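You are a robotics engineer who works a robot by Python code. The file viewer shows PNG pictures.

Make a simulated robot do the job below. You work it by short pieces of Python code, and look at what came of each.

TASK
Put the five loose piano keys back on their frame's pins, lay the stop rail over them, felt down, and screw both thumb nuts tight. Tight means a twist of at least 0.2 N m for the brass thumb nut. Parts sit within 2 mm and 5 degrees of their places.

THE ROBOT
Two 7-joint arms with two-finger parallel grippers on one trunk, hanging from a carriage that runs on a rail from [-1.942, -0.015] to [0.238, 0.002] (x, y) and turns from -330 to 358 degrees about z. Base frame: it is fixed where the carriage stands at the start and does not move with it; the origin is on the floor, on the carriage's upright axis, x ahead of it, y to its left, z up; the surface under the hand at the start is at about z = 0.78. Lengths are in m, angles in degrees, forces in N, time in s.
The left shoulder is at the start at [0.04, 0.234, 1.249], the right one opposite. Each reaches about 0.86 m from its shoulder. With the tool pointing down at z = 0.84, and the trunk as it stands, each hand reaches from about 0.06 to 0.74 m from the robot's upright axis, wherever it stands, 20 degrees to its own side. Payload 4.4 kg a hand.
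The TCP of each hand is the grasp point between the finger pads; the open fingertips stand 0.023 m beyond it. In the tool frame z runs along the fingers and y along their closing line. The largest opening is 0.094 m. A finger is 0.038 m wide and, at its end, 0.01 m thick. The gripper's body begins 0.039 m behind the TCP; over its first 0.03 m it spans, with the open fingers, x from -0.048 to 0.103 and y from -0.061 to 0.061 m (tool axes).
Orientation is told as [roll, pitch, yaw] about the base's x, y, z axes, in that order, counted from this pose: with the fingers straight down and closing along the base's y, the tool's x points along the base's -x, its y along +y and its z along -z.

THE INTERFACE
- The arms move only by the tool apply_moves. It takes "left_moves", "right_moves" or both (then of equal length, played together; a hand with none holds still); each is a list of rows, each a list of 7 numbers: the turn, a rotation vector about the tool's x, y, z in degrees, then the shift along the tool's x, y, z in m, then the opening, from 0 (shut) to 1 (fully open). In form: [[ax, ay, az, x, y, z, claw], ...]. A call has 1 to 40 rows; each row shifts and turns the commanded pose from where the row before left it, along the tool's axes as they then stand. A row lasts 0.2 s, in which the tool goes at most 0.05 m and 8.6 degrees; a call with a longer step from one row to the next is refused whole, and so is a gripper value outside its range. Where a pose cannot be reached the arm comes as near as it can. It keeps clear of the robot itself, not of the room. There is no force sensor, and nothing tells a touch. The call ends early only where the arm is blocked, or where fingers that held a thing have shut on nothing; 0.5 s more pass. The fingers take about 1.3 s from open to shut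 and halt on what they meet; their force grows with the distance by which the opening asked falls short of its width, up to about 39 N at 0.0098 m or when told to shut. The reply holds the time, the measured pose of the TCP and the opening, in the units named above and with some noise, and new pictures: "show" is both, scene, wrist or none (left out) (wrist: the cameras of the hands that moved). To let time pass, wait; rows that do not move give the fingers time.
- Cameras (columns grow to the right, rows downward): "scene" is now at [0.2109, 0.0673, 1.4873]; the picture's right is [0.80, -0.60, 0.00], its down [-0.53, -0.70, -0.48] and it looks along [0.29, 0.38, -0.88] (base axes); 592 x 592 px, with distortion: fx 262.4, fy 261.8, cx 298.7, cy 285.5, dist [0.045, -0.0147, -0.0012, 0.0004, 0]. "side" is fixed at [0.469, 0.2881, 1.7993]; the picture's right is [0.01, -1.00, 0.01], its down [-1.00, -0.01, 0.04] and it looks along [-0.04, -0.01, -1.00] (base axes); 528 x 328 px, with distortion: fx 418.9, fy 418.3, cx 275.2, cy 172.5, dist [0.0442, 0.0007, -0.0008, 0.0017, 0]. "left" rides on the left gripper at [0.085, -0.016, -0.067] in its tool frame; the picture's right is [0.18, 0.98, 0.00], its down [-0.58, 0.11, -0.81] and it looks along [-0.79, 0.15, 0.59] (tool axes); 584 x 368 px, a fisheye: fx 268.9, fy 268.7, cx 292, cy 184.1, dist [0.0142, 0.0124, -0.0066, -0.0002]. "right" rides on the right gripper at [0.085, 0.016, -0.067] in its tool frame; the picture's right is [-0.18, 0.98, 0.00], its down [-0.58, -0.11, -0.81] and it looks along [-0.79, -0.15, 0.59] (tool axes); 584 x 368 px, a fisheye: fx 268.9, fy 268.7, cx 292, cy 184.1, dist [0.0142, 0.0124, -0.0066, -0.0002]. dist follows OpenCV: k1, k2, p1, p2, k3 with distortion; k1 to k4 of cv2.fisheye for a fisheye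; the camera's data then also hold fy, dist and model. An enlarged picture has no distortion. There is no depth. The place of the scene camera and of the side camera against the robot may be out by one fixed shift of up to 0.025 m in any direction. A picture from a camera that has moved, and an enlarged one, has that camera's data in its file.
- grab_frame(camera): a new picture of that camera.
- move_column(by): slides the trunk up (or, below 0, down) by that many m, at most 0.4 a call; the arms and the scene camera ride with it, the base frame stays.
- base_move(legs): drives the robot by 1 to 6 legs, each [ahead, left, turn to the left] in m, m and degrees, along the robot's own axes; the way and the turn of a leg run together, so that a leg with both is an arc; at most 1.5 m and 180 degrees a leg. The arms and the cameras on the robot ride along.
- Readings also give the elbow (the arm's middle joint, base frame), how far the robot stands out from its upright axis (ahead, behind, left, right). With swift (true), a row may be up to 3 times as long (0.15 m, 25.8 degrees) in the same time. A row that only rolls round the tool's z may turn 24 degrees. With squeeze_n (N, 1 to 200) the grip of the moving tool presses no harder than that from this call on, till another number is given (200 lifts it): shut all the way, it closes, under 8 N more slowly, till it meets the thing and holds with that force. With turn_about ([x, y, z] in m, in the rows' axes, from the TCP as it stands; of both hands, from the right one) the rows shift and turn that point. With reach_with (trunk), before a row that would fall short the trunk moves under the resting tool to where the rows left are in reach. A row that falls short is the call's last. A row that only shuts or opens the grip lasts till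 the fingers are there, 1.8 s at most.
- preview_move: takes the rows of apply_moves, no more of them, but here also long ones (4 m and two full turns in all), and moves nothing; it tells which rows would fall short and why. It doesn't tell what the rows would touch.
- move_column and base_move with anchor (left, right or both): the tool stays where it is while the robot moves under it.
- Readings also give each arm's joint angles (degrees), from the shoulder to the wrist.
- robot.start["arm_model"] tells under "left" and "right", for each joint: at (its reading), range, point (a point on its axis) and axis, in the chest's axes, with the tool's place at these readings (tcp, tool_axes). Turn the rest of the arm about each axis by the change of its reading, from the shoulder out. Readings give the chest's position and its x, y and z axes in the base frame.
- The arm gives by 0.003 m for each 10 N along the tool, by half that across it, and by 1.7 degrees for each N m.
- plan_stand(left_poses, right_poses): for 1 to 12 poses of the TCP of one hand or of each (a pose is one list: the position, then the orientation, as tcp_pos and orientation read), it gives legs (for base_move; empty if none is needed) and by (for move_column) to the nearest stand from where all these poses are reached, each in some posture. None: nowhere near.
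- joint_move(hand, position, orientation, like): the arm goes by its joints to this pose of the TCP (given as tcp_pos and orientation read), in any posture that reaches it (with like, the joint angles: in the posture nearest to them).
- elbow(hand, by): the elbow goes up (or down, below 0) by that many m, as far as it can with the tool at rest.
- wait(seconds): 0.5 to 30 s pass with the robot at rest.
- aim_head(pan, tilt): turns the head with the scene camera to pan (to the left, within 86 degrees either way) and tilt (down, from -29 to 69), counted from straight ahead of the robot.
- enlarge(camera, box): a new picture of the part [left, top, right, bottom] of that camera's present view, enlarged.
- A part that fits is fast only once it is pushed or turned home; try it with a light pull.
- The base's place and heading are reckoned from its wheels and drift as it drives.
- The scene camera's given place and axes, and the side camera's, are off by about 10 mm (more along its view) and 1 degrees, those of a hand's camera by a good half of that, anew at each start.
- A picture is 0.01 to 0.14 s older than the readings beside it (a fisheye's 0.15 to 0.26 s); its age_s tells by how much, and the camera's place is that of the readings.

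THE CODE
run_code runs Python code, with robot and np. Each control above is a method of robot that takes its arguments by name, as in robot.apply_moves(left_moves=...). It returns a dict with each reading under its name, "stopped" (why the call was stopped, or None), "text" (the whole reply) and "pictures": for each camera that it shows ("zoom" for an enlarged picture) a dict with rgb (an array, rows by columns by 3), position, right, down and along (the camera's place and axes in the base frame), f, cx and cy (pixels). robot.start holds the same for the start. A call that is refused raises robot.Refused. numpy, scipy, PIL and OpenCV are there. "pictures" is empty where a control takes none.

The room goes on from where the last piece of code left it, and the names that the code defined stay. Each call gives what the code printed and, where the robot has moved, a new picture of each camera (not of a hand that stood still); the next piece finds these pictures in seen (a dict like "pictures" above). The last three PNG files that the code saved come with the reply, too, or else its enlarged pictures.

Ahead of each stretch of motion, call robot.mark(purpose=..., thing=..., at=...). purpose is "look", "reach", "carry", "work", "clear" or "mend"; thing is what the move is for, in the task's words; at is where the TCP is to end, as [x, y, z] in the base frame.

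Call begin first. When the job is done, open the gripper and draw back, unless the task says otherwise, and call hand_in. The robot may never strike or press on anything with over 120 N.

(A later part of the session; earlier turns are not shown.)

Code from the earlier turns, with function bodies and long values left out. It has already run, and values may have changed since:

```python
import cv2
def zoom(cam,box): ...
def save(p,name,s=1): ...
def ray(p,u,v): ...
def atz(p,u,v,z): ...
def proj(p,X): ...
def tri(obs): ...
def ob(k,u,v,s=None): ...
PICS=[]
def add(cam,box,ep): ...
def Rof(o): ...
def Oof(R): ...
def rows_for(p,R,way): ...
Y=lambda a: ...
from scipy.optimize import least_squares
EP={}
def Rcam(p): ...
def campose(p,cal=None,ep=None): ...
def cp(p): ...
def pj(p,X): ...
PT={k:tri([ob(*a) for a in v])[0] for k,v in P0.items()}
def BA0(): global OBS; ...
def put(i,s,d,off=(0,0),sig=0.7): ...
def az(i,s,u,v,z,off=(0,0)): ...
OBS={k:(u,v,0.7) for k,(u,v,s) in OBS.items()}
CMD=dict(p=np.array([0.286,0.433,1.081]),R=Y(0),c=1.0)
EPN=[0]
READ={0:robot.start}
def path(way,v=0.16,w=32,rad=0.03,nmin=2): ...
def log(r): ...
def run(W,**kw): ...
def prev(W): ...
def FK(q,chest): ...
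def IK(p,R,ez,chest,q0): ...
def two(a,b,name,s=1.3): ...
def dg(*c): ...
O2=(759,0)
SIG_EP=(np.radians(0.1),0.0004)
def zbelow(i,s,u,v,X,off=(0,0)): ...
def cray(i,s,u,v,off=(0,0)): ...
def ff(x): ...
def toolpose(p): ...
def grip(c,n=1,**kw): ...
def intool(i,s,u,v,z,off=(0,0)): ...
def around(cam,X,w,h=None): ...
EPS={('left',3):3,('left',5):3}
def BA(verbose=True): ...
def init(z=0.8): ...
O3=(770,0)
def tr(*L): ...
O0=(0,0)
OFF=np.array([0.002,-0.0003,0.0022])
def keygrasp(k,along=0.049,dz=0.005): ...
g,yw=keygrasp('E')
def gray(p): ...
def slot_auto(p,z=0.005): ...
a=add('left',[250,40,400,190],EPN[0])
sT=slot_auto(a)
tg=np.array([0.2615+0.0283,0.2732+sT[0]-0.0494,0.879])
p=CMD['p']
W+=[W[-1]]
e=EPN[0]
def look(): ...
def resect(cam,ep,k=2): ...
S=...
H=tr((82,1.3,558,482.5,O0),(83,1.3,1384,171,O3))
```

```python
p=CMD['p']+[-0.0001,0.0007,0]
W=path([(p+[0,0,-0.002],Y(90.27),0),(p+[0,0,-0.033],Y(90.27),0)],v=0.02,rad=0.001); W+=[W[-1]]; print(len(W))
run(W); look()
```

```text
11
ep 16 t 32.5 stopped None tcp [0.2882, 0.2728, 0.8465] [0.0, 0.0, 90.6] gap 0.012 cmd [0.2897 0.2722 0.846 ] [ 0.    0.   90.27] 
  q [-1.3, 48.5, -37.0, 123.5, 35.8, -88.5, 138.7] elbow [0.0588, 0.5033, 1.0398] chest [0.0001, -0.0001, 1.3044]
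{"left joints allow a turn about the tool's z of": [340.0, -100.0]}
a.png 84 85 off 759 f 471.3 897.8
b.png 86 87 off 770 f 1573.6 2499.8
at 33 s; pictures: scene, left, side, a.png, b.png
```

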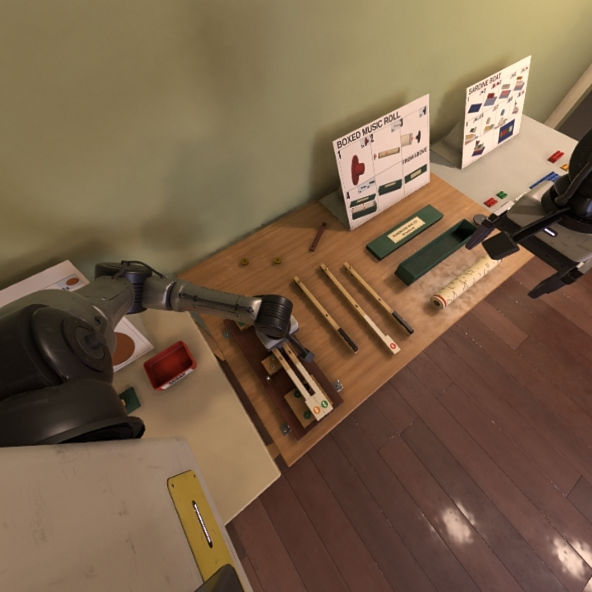

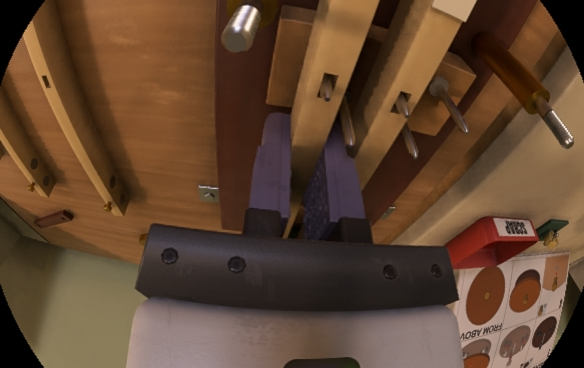

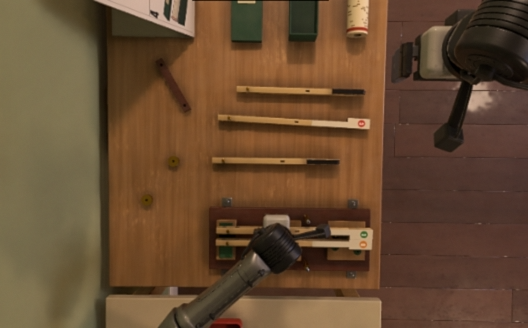

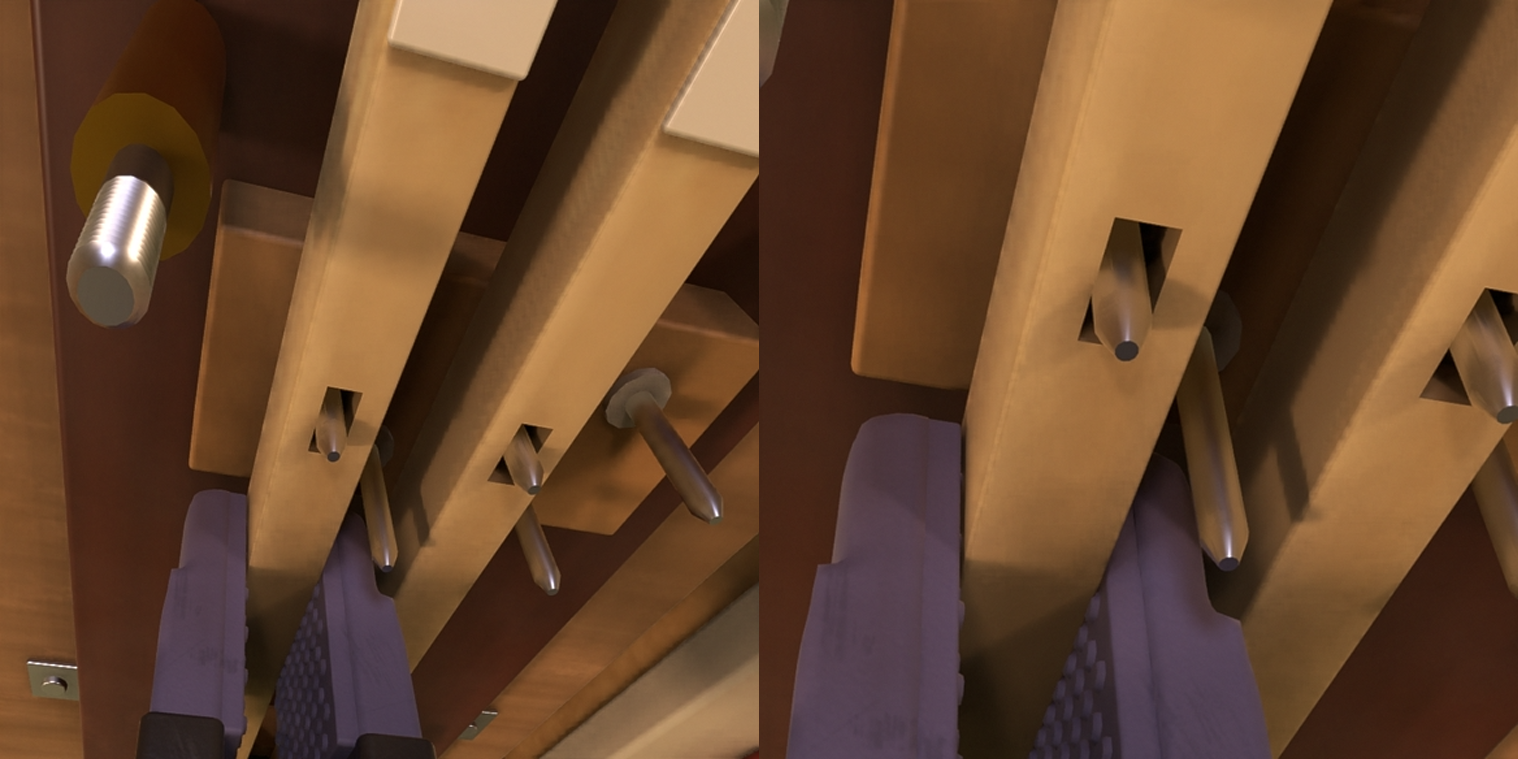

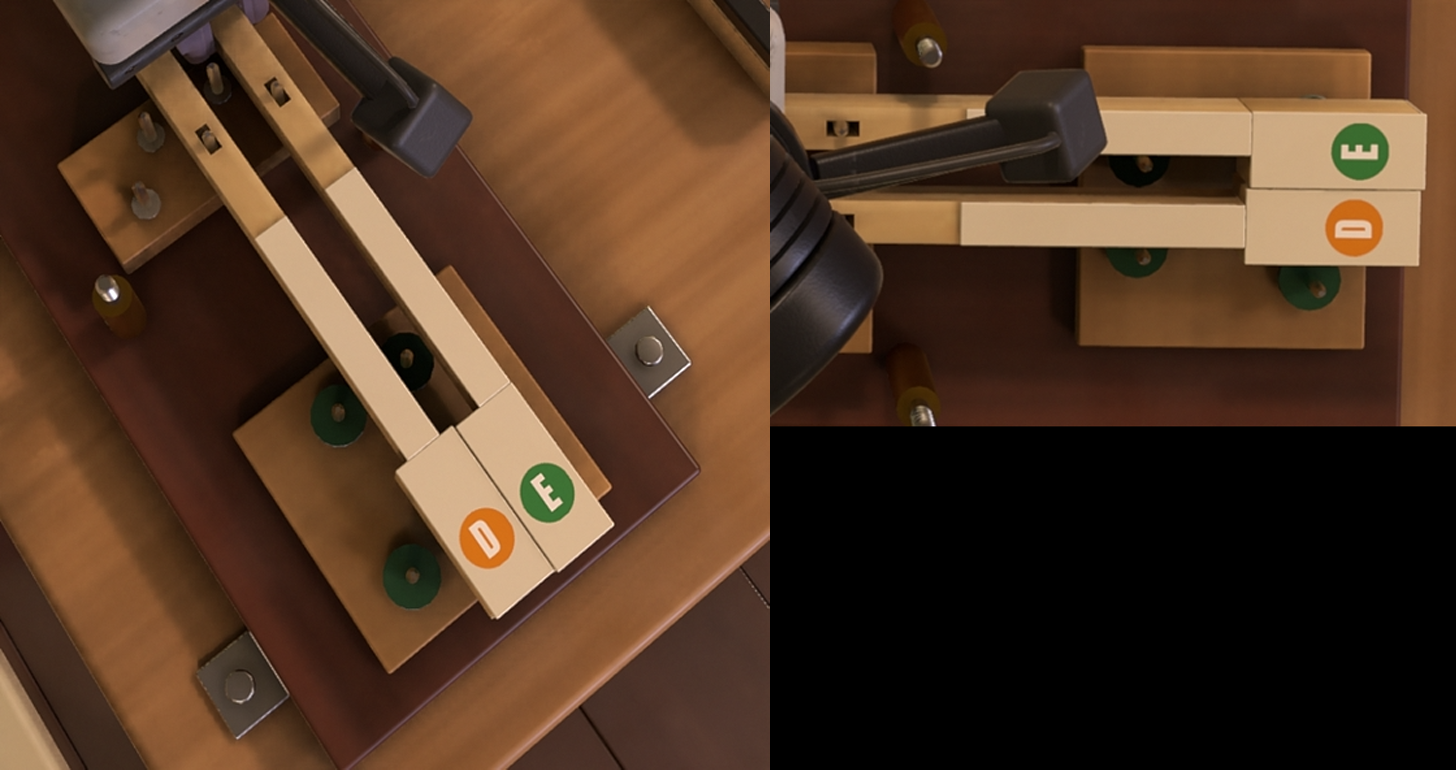

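```python
put(85,1.3,dict(tE=(1127,350),tDs=(1228,564),tD=(1508,416)),off=O2)
put(84,1.3,dict(tC=(716,519),tCs=(553,591),studP=(105,295),wC=(638,401)),sig=1)
resect('left',16)
put(74,1.3,dict(tDs=(890,505),tCs=(1234,555),tD=(1133,337),wDs=(903,279),wC=(1422,179)),off=O2); put(73,1.3,dict(tE=(114,412),tC=(539,485))); resect('left',12)
cE=dg((1115,217),(1183,230),(1140,350),(1078,340))
for z in(0.839,0.84): print('E',az(85,1.3,*cE,z,O2)-PT['tE'],'D',az(74,1.3,*dg((1113,204),(1179,217),(1136,338),(1076,328)),z,O2)-PT['tD'])
print(tr((85,1.3,*cE,O2),(87,1.3,843,128.5,O3),(86,1.3,277,91.5,O0)))
print(tr((86,1.3,547.5,492.5,O0),(87,1.3,1360,151.5,O3)),tr((86,1.3,487,538,O0),(87,1.3,1354,227.5,O3)))
```

```text
resect left 16 [ 0.04 -0.14  0.  ] [ 0.06  0.02 -0.48] max 1.6
resect left 12 [0.09 0.02 0.1 ] [-0.27 -1.23  0.23] max 1.1
E [-0.0009  0.0003 -0.0081] D [-0.0002  0.0004 -0.0081]
E [-0.0006 -0.0003 -0.0071] D [ 0.0001 -0.0001 -0.0071]
(array([0.2873, 0.224 , 0.841 ]), [np.float64(0.00019278966007820714), np.float64(0.00023049006272022154), np.float64(0.00011326367308714576)])
(array([0.2832, 0.0714, 0.8434]), [np.float64(0.00018280872353543717), np.float64(0.00018280872353553502)]) (array([0.2602, 0.0723, 0.842 ]), [np.float64(9.64669081411684e-05), np.float64(9.646690814123143e-05)])
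at 33 s; pictures: none, as the robot has not moved
```

```python
q=CMD['p']+[0.0005,0.0006,-0.0012]
run([(q,CMD['R'],0)]*2)
robot.mark(purpose='clear',thing='piano key E',at=[float(q[0]),float(q[1]),0.89])
grip(0.185)
g,yw=keygrasp('C',0.050,0.0055); p=CMD['p']
W=path([([p[0],p[1],0.892],CMD['R'],.185),([g[0],g[1],0.865],Y(yw),.29),(g,Y(yw),.29)],v=0.14,rad=0.022); W+=[W[-1]]; print(g,yw,len(W))
prev(W)
robot.mark(purpose='reach',thing='piano key C',at=g.tolist())
run(W); look()
```

```text
ep 17 t 33.0 stopped None tcp [0.2901, 0.2721, 0.8452] [0.0, 0.0, 90.5] gap 0.012 cmd [0.2902 0.2728 0.8448] [ 0.    0.   90.27] 
  q [-1.1, 48.4, -37.1, 123.2, 35.8, -88.5, 138.5] elbow [0.0602, 0.4992, 1.0413] chest [-0.0001, -0.0001, 1.3045]
{"left joints allow a turn about the tool's z of": [340.0, -100.0]}
ep 18 t 34.0 stopped None tcp [0.2901, 0.272, 0.8451] [0.0, 0.0, 90.5] gap 0.017 cmd [0.2902 0.2728 0.8448] [ 0.    0.   90.27] 
  q [-1.2, 48.4, -37.1, 123.2, 35.8, -88.4, 138.5] elbow [0.0602, 0.4992, 1.0413] chest [0.0001, -0.0001, 1.3044]
{"left joints allow a turn about the tool's z of": [340.0, -100.0]}
[0.5447 0.2785 0.8065] 87.5937675437244 15
every row is in reach
ep 19 t 37.2 stopped None tcp [0.5451, 0.2773, 0.8063] [0.2, 0.1, 88.0] gap 0.0269 cmd [0.5447 0.2785 0.8065] [ 0.    0.   87.59] 
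  q [32.3, 27.2, -40.8, 70.5, 40.3, -84.0, 111.4] elbow [0.2403, 0.3864, 1.0268] chest [0.0002, -0.0001, 1.304]
{"left joints allow a turn about the tool's z of": [300.0, -110.0]}
a.png 88 89 off 759 f 471.3 897.8
b.png 90 91 off 770 f 1573.6 2499.8
at 37 s; pictures: scene, left, side, a.png, b.png
```

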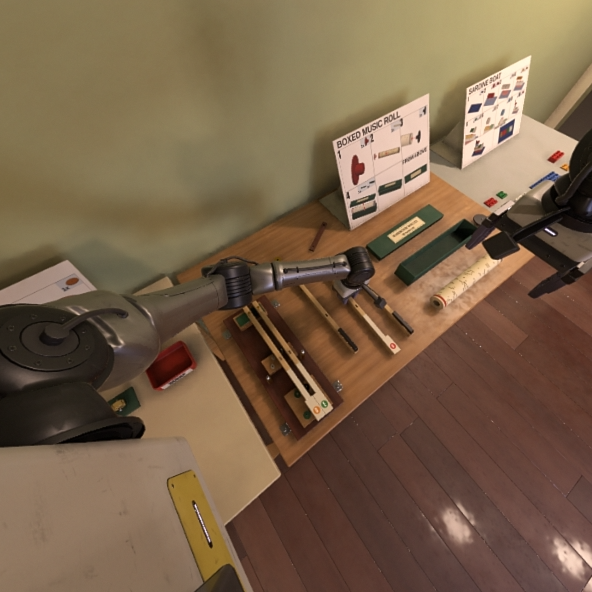

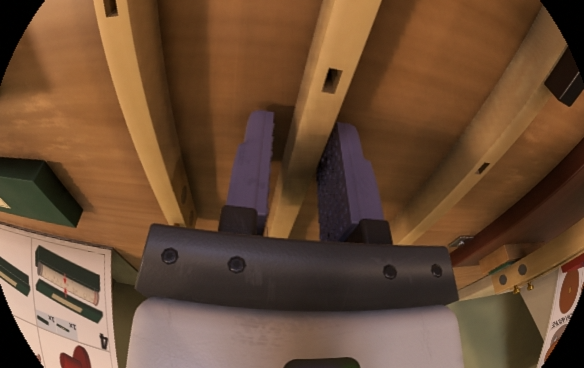

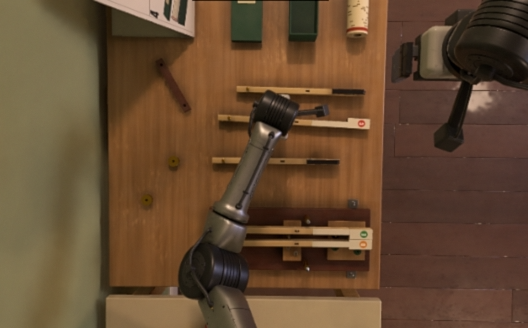

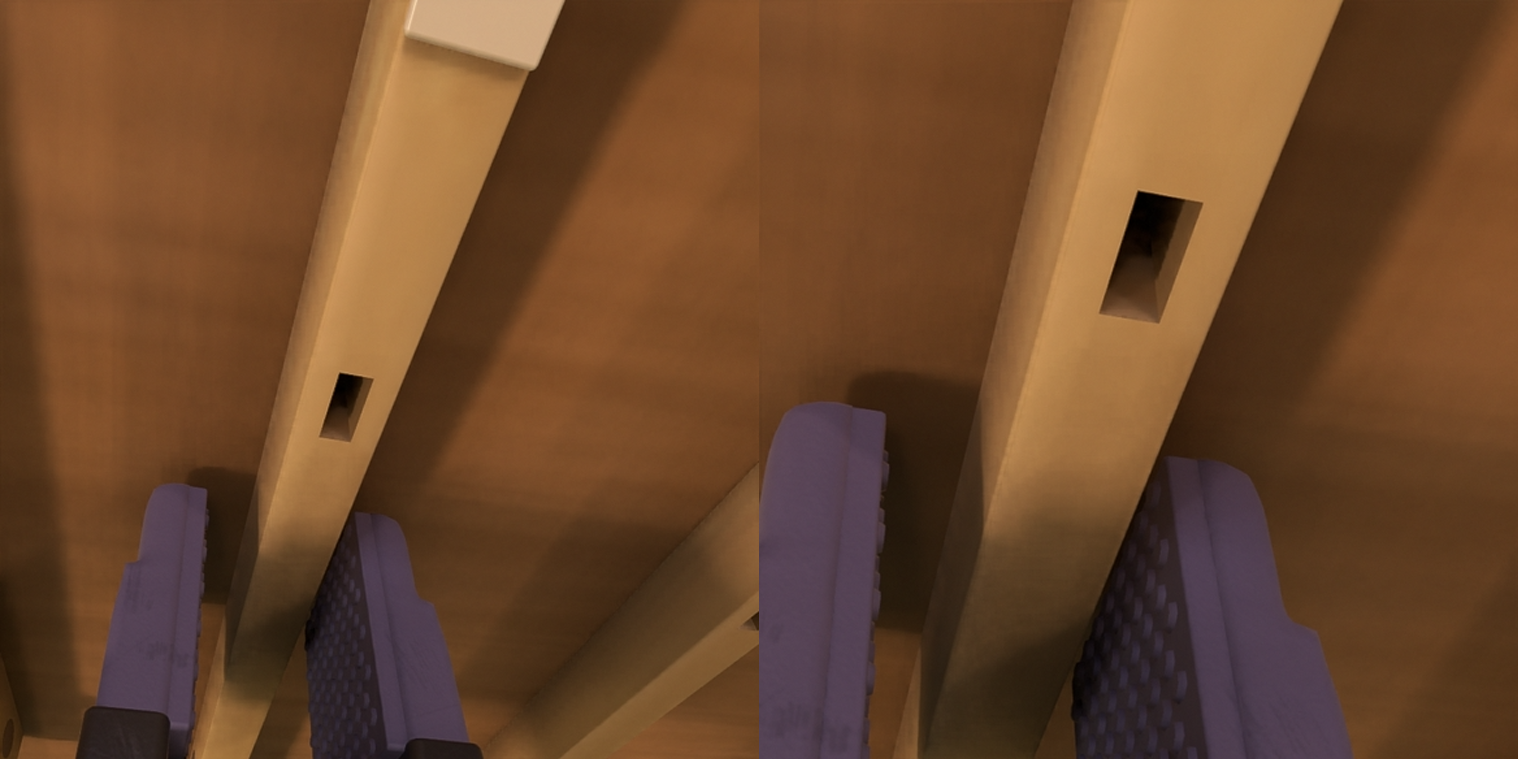

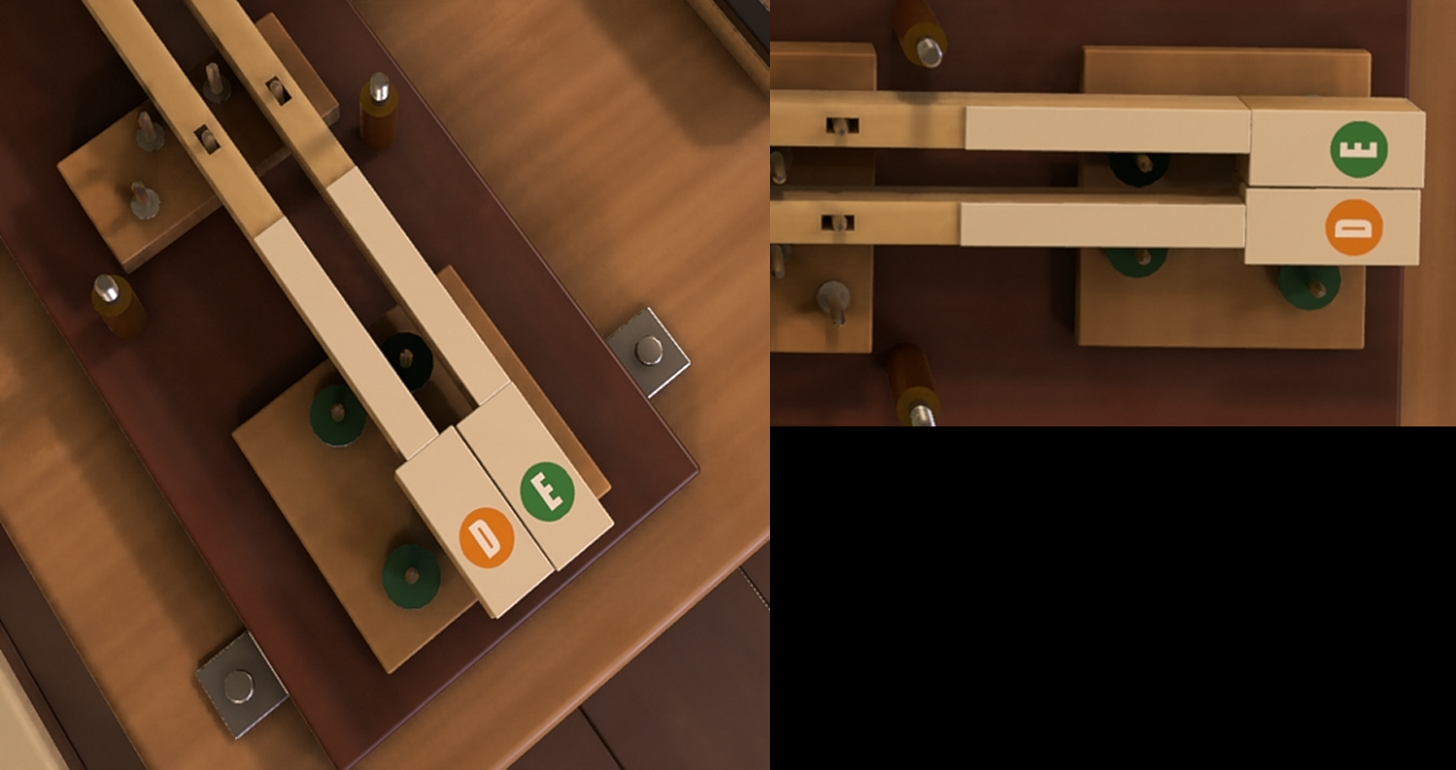

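```python
print(tr((90,1.3,547.5,491.5,O0),(91,1.3,1359,149.5,O3)))
grip(0.0,2)
a=add('left',[250,40,400,190],EPN[0]); sT=slot_auto(a)
tg=np.array([0.2333,0.2735+sT[0]-0.0494,0.8795]); p=CMD['p']
W=path([([p[0],p[1],0.862],CMD['R'],0),([0.36,tg[1],0.91],Y(90.3),0),([tg[0],tg[1],0.909],Y(90.3),0),(tg,Y(90.3),0)],v=0.10,rad=0.02); W+=[W[-1]]; print(len(W),tg)
prev(W)
assert 0.011<READ[EPN[0]]['left_finger_gap']<0.013 and abs(sT[0]-0.049)<0.003
robot.mark(purpose='carry',thing='piano key C',at=[float(tg[0]),float(tg[1]),0.847])
run(W); look()
```

```text
(array([0.2836, 0.0716, 0.8427]), [np.float64(0.00014932143861417916), np.float64(0.00014932143861416992)])
ep 20 t 38.3 stopped None tcp [0.545, 0.2775, 0.8062] [0.2, 0.0, 87.4] gap 0.0122 cmd [0.5447 0.2785 0.8065] [ 0.    0.   87.59] 
  q [32.3, 27.3, -40.9, 70.5, 40.4, -83.9, 110.9] elbow [0.2395, 0.3866, 1.0265] chest [-0.0007, 0.0002, 1.3042]
{"left joints allow a turn about the tool's z of": [300.0, -110.0]}
slot 0.99 4 7 [0.0487 0.0002 0.005 ]
23 [0.2333 0.2728 0.8795]
every row is in reach
ep 21 t 43.1 stopped None tcp [0.2332, 0.272, 0.8797] [-0.3, 0.1, 90.3] gap 0.0122 cmd [0.2333 0.2728 0.8795] [ 0.   0.  90.3] 
  q [-8.3, 54.3, -36.1, 135.0, 34.2, -89.4, 145.1] elbow [0.0303, 0.5264, 1.0669] chest [-0.0004, -0.0007, 1.3051]
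{"left joints allow a turn about the tool's z of": [360.0, -100.0]}
a.png 93 94 off 759 f 471.3 897.8
b.png 95 96 off 770 f 1573.6 2499.8
at 43 s; pictures: scene, left, side, a.png, b.png
```

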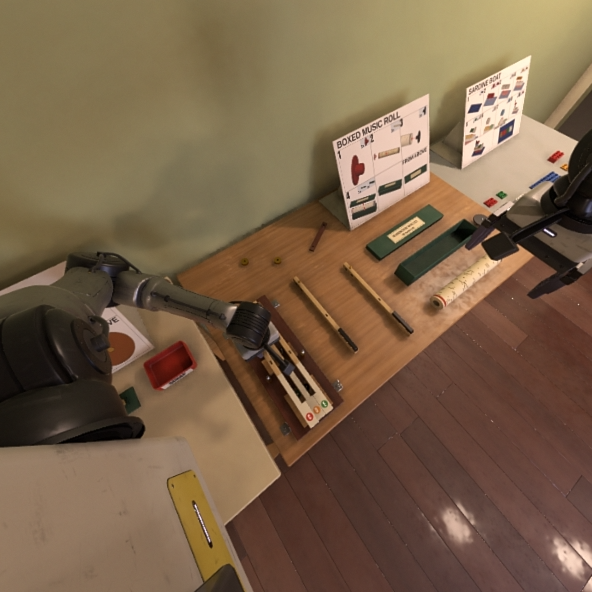

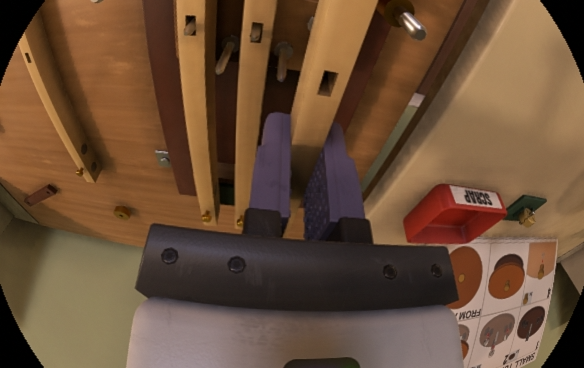

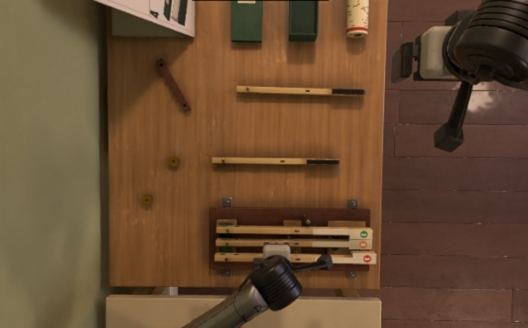

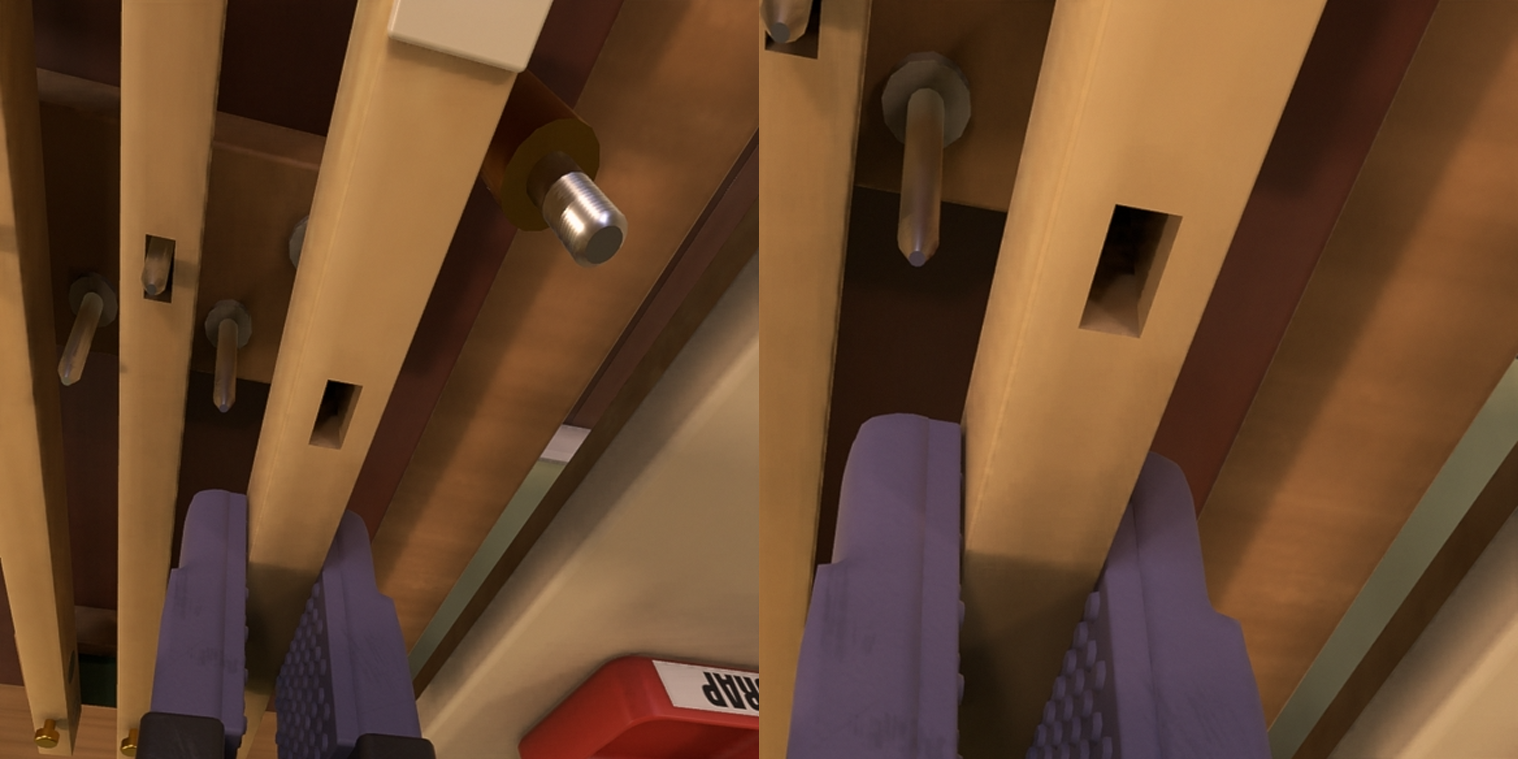

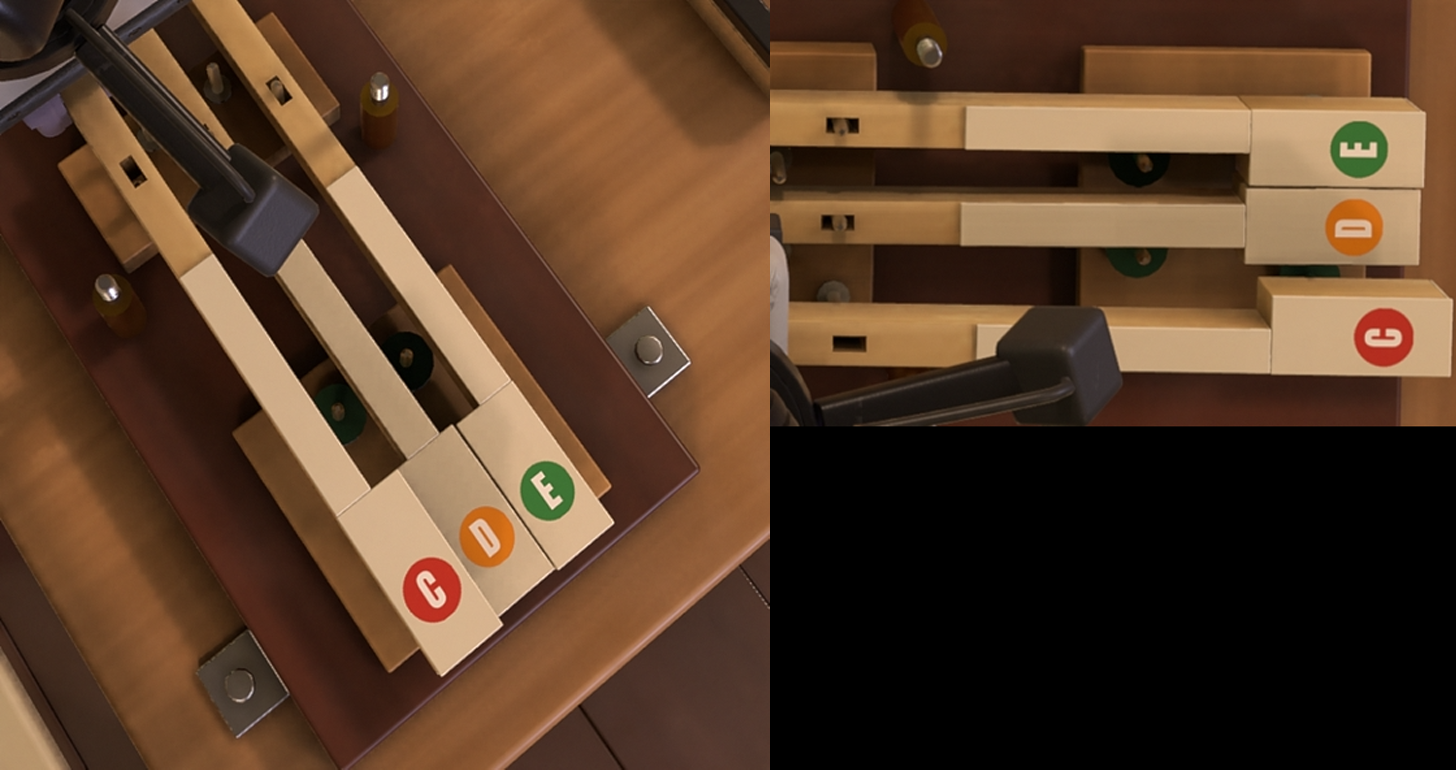

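```python
put(93,1.3,dict(tD=(152,291),tDs=(67,383),studM=(604,244)),sig=.8)
put(94,1.3,dict(tD=(781,32),tCs=(917,259),wCs=(927,104)),off=O2)
put(95,1.3,dict(wDs=(217,89),studM=(106,284),studP=(379,81),gCs=(338,414.5)))
resect('left',21); resect('scene',21,1)
S=tr((94,1.3,*dg((1116,204),(1183,216),(1141,338),(1079,328)),O2),(95,1.3,*dg((120,165),(132,156),(147,179),(135,187)),O0),(96,1.3,849.5,343.5,O3))
H=tr((95,1.3,432,590,O0),(96,1.3,1383.5,337.5,O3))
print(S,PT['tC'],'\n',H,PT['ftC'],tr((95,1.3,487,537,O0),(96,1.3,1354,227.5,O3)),Oof(toolpose(PICS[94])[1]))
print(az(94,1.3,*dg((1116,204),(1183,216),(1141,338),(1079,328)),S[0][2],O2))
```

```text
resect left 21 [ 0.37  0.14 -0.01] [1.64 0.78 2.16] max 1.5
resect scene 21 [ 0.01 -0.01 -0.05] [ 0.02  0.03 -0.01] max 0.6
(array([0.232 , 0.2228, 0.8757]), [np.float64(0.0005843901559624507), np.float64(0.0006394027805268635), np.float64(0.0001771705742305658)]) [0.2312 0.2247 0.847 ] 
 (array([0.2362, 0.0704, 0.8761]), [np.float64(0.0001805223192526184), np.float64(0.00018052231925263617)]) [0.2362 0.0781 0.823 ] (array([0.2603, 0.0724, 0.8424]), [np.float64(0.00014987536319918438), np.float64(0.00014987536319918595)]) [ 0.165  -0.3096 90.171 ]
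[0.2324 0.2233 0.8757]
at 43 s; pictures: none, as the robot has not moved
```

```python
e=EPN[0]
two(add('left',[170,5,300,100],e),add('left',[20,150,250,235],e),'a.png')
print(tr((95,1.3,*dg((120,165),(132,156),(147,179),(135,187)),O0),(96,1.3,849.5,343.5,O3)))
print('D',tr((90,1.3,*dg((193,132),(206,124),(221,146),(208,155)),O0),(91,1.3,837.5,222.5,O3)),'E',tr((90,1.3,*dg((265,83),(277,75),(292,97),(280,106)),O0),(91,1.3,842.5,125.5,O3)))
```

```text
a.png 97 98 off 759 f 957.1 416.1
(array([0.2316, 0.2228, 0.8741]), [np.float64(0.00016721122270750842), np.float64(0.00016721122270748975)])
D (array([0.259 , 0.225 , 0.8406]), [np.float64(7.526088852089245e-05), np.float64(7.526088852094601e-05)]) E (array([0.2881, 0.2241, 0.8414]), [np.float64(6.930169925708128e-05), np.float64(6.93016992570973e-05)])
at 43 s; pictures: a.png
```

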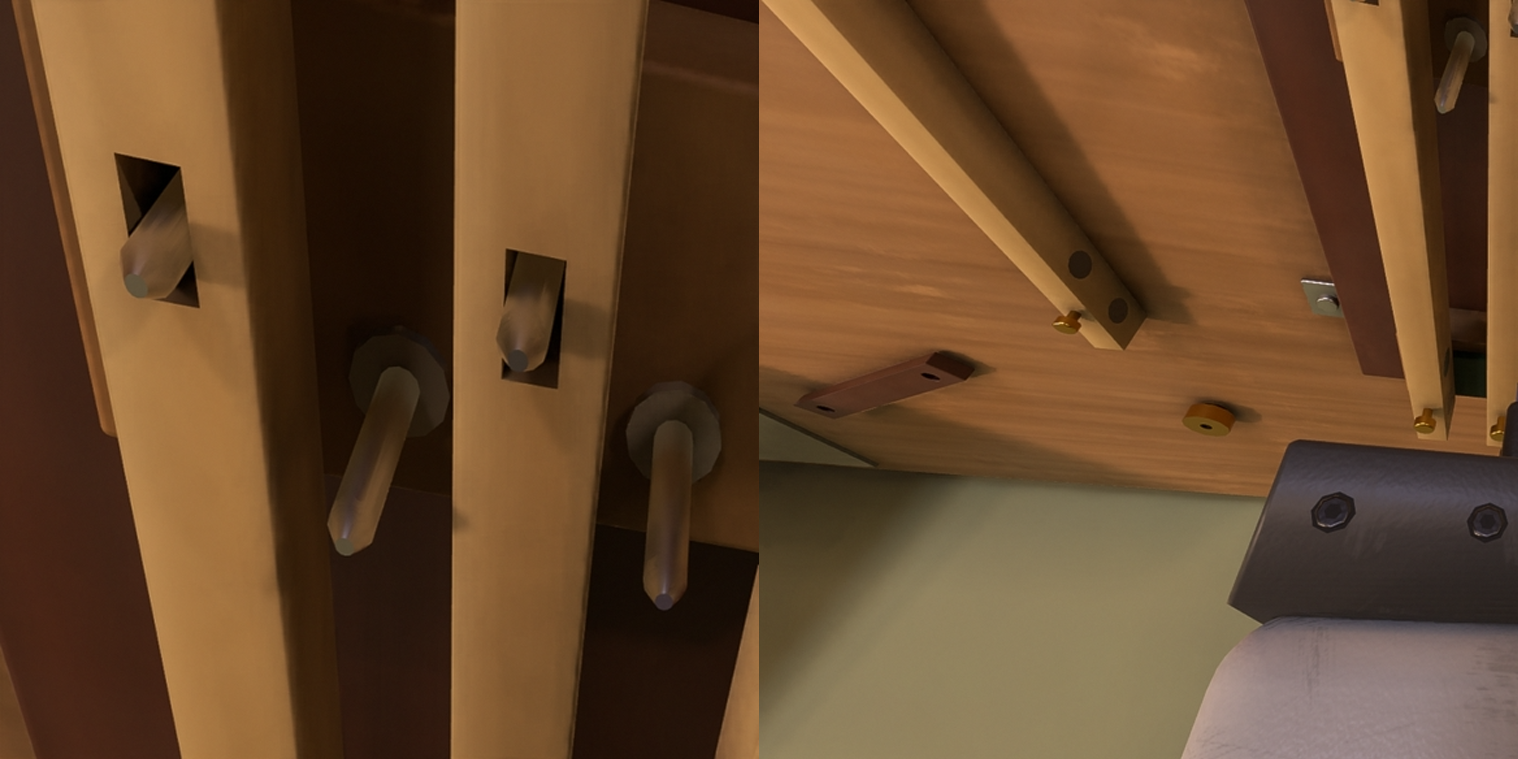

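```python
put(97,1.3,dict(tE=(136,287),tD=(518,361),tDs=(346,548),tCs=(664,602),wDs=(398,387),wCs=(673,438)))
put(98,1.3,dict(nut1=(1206,427),r1=(930,376),r2=(825,408),kB1m=(1123,349),kB1p=(1094,347)),off=O2)
EPS[('left',21)]=3; EPS[('left',12)]=3
res=BA()
cC=dg((1116,204),(1183,216),(1141,338),(1079,328))
S=tr((94,1.3,*cC,O2),(95,1.3,*dg((120,165),(132,156),(147,179),(135,187)),O0),(96,1.3,849.5,343.5,O3))
H=tr((95,1.3,432,590,O0),(96,1.3,1383.5,337.5,O3))
print(S,PT['tC'],'\n',H,PT['ftC'],tr((95,1.3,487,537,O0),(96,1.3,1354,227.5,O3)),toolpose(PICS[94])[0],Oof(toolpose(PICS[94])[1]))
for z in(0.873,0.874): print(az(94,1.3,*cC,z,O2))
```

```text
side [-0.25 -0.21 -0.49] [7.9 1.3 6.7]
scene [-0.44 -0.81 -0.71] [-1.6  3.1 -2.3]
left [-0.06 -0.47 -0.07] [-0.8 -5.8 -7.7]
('left', 0) [0.05 0.   0.07] [-0.03  0.02  0.11] n 50 med px 0.37
('left', 2) [-0.15 -0.14 -0.06] [ 0.07  0.12 -0.43] n 25 med px 0.64
('left', 3) [ 0.01  0.07 -0.01] [0.88 0.19 0.29] n 11 med px 0.34
('left', 5) [-0.03 -0.12 -0.12] [-1.59  0.96 -0.36] n 12 med px 0.66
('left', 6) [ 0.06 -0.01  0.01] [-0.24 -0.07  0.97] n 5 med px 0.36
('left', 8) [-0.01  0.1   0.03] [ 0.18 -0.15  0.18] n 6 med px 0.82
('left', 9) [ 0.01  0.01 -0.03] [-0.16  0.19 -0.53] n 12 med px 0.72
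('left', 10) [ 0.04  0.04 -0.02] [-0.45 -0.22 -0.28] n 8 med px 0.5
('left', 11) [ 0.03 -0.    0.02] [ 0.22  0.16 -0.13] n 8 med px 0.48
('left', 12) [0.15 0.   0.12] [-0.37 -1.24  0.11] n 7 med px 0.5
('left', 15) [ 0.01  0.02 -0.05] [ 0.32 -0.24  0.3 ] n 6 med px 0.31
('left', 16) [-0.01 -0.07  0.01] [ 0.07  0.1  -0.46] n 7 med px 0.83
('left', 21) [ 0.16 -0.01 -0.02] [1.25 1.02 2.5 ] n 17 med px 0.5
('scene', 0) [-0.01 -0.    0.06] [-0.01 -0.09  0.17] n 50 med px 0.4
('scene', 5) [0.01 0.02 0.  ] [ 0.03  0.04 -0.07] n 15 med px 0.29
('scene', 9) [-0.    0.    0.01] [-0.02  0.02 -0.06] n 12 med px 0.3
('scene', 15) [-0.01  0.   -0.04] [-0.02  0.01 -0.05] n 6 med px 0.31
('scene', 21) [ 0.01 -0.01 -0.03] [0.01 0.02 0.01] n 4 med px 0.24
n 305 median px 0.42 worst [(('wDs', 97), 1.9), (('s9', 64), 1.8), (('kCm', 8), 1.6), (('ivD1', 31), 2.3), (('b2', 0), 1.6), (('ivD1', 8), 1.4), (('tE', 1), 1.4), (('tD', 85), 1.2)]
(array([0.2319, 0.2228, 0.8757]), [np.float64(0.000518862711917788), np.float64(0.0006231070235391562), np.float64(0.00017577331448222544)]) [0.2312 0.2246 0.847 ] 
 (array([0.2361, 0.0704, 0.8761]), [np.float64(0.00016366747482351462), np.float64(0.0001636674748235745)]) [0.2362 0.0781 0.823 ] (array([0.2603, 0.0723, 0.8423]), [np.float64(0.00013550525729475382), np.float64(0.0001355052572947685)]) [0.232  0.2727 0.8797] [-0.038  -0.1394 90.1608]
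[0.2315 0.2249 0.873 ]
[0.2318 0.2243 0.874 ]
at 43 s; pictures: none, as the robot has not moved
```

```python
p=CMD['p']+[-0.0006,0.0015,0]
W=path([(p+[0,0,-0.001],Y(90.52),0),(p+[0,0,-0.0335],Y(90.52),0)],v=0.02,rad=0.001); W+=[W[-1]]*2; print(len(W))
run(W); look()
```

```text
13
ep 22 t 45.7 stopped None tcp [0.2324, 0.2732, 0.8462] [-0.3, 0.0, 90.6] gap 0.0122 cmd [0.2327 0.2743 0.846 ] [ 0.    0.   90.52] 
  q [-9.8, 52.5, -37.3, 129.9, 31.3, -85.2, 143.3] elbow [0.0254, 0.5225, 1.0623] chest [-0.0003, -0.0005, 1.3051]
{"left joints allow a turn about the tool's z of": [360.0, -100.0]}
a.png 99 100 off 759 f 471.3 897.8
b.png 101 102 off 770 f 1573.6 2499.8
at 46 s; pictures: scene, left, side, a.png, b.png
```

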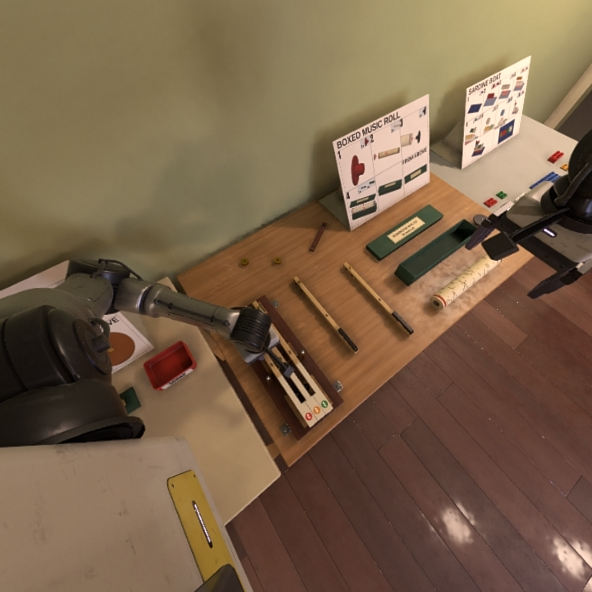

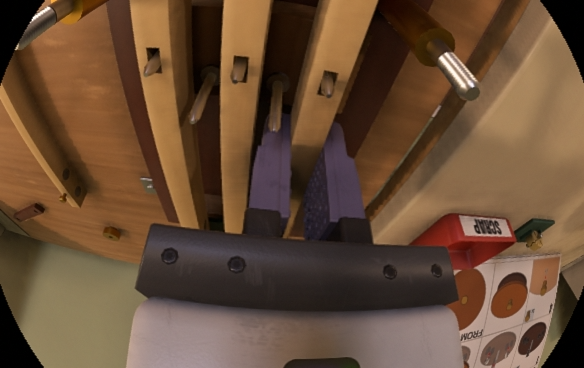

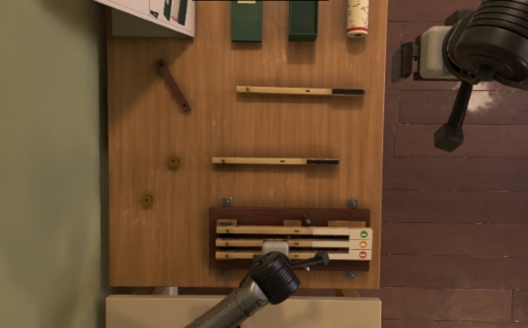

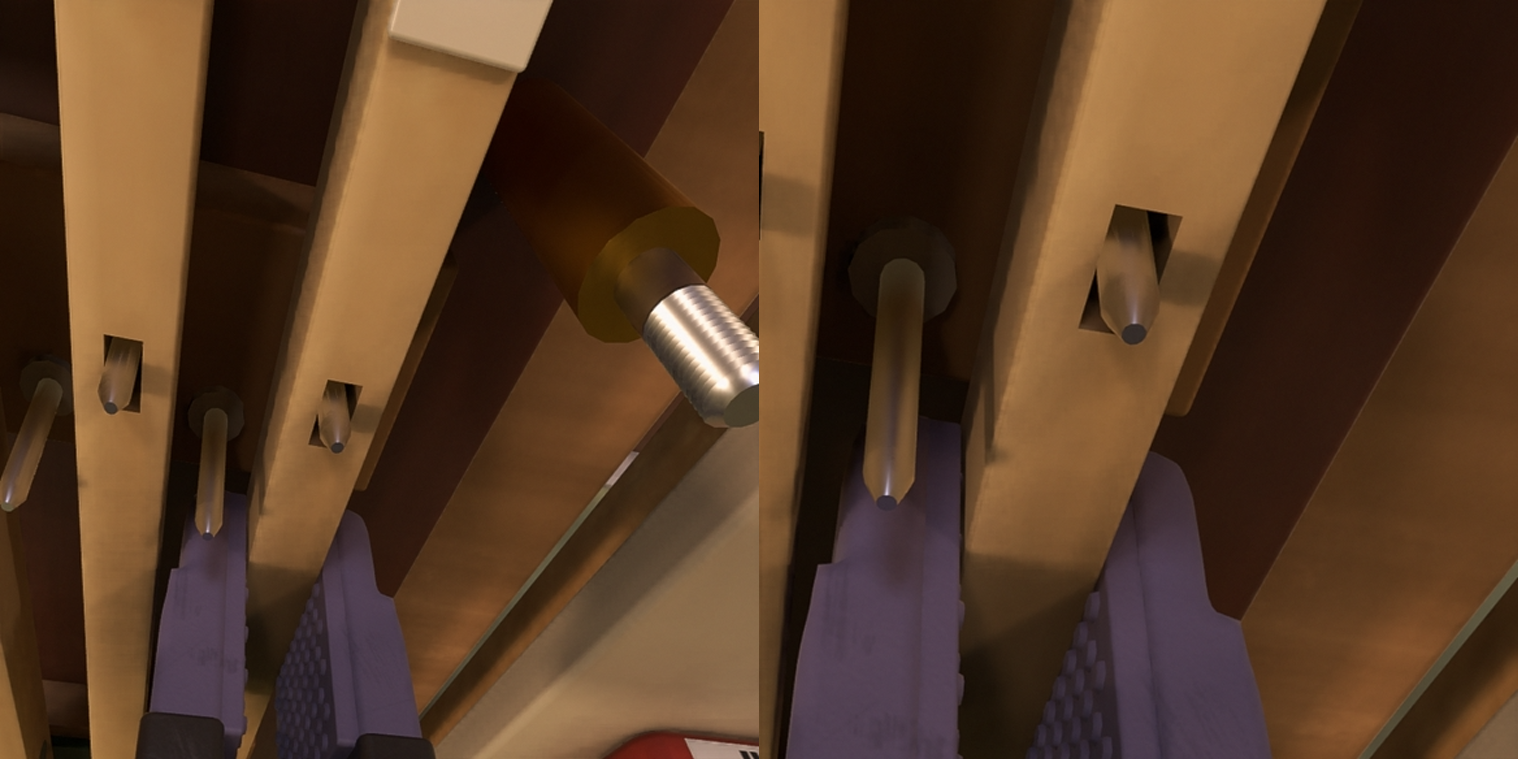

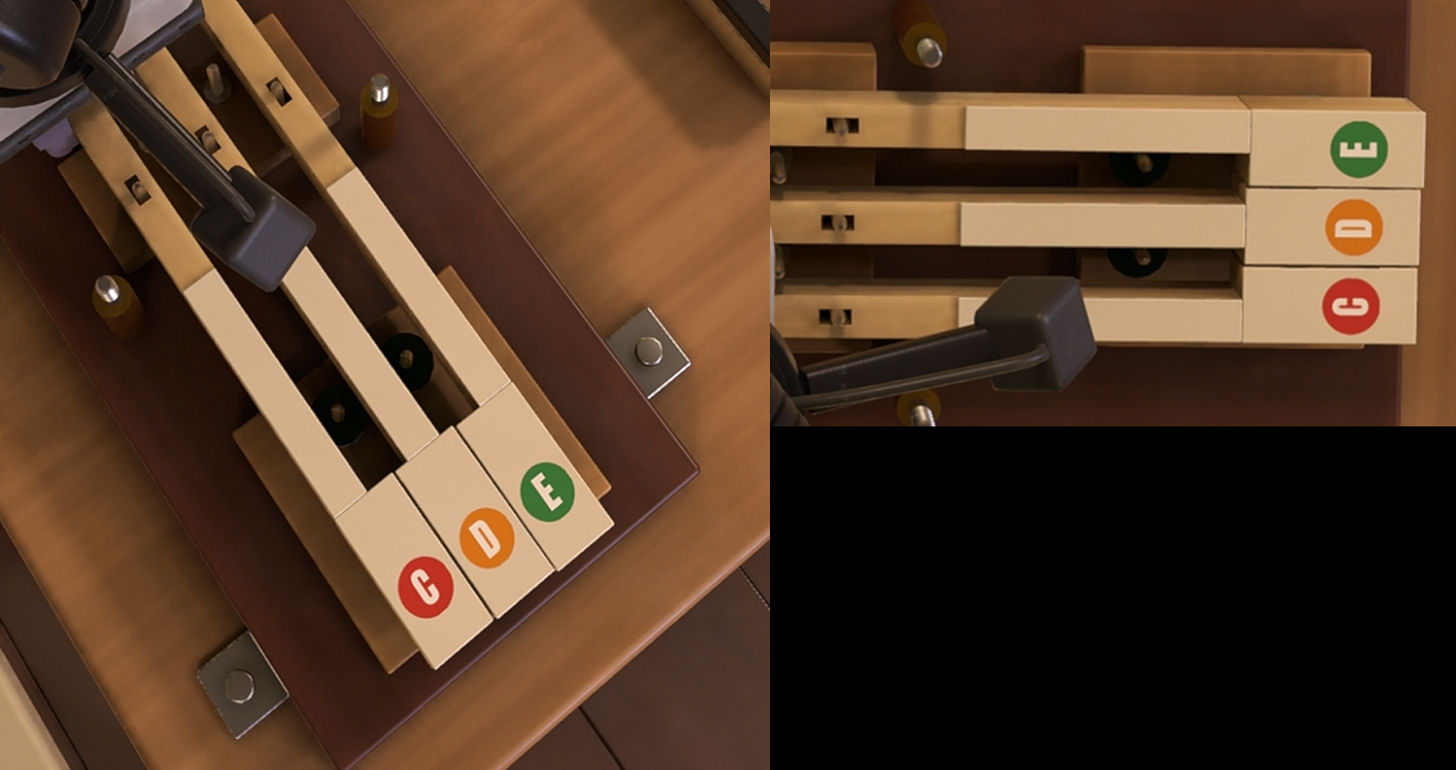

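```python
put(100,1.3,dict(tC=(1133,334),tCs=(887,503)),off=O2); put(99,1.3,dict(tD=(110,409),tDs=(7,507)))
e=EPN[0]
two(add('scene',[320,290,419,389],e),add('side',[270,135,358,190],e),'a.png')
p=PICS[-2]; u,v=pj(p,[0.447,0.135,0.805])[0].astype(int); A=cv2.resize(p['rgb'][v-60:v+60,u-60:u+60],None,fx=6,fy=6,interpolation=cv2.INTER_CUBIC); print(u,v)
u,v=pj(p,[0.611,0.08,0.805])[0].astype(int); u=min(u,530); B=cv2.resize(p['rgb'][v-60:v+60,u-60:u+60],None,fx=6,fy=6,interpolation=cv2.INTER_CUBIC); print(u,v)
save((255*(np.hstack([A,B])/255.)**.6).astype(np.uint8),'b.png')
save((255*(PICS[27]['rgb'][0:420,0:420]/255.)**.6).astype(np.uint8),'c.png',2.5)
```

```text
a.png 103 104 off 770 f 1573.6 2499.8
207 344
530 237
at 46 s; pictures: a.png, b.png, c.png
```

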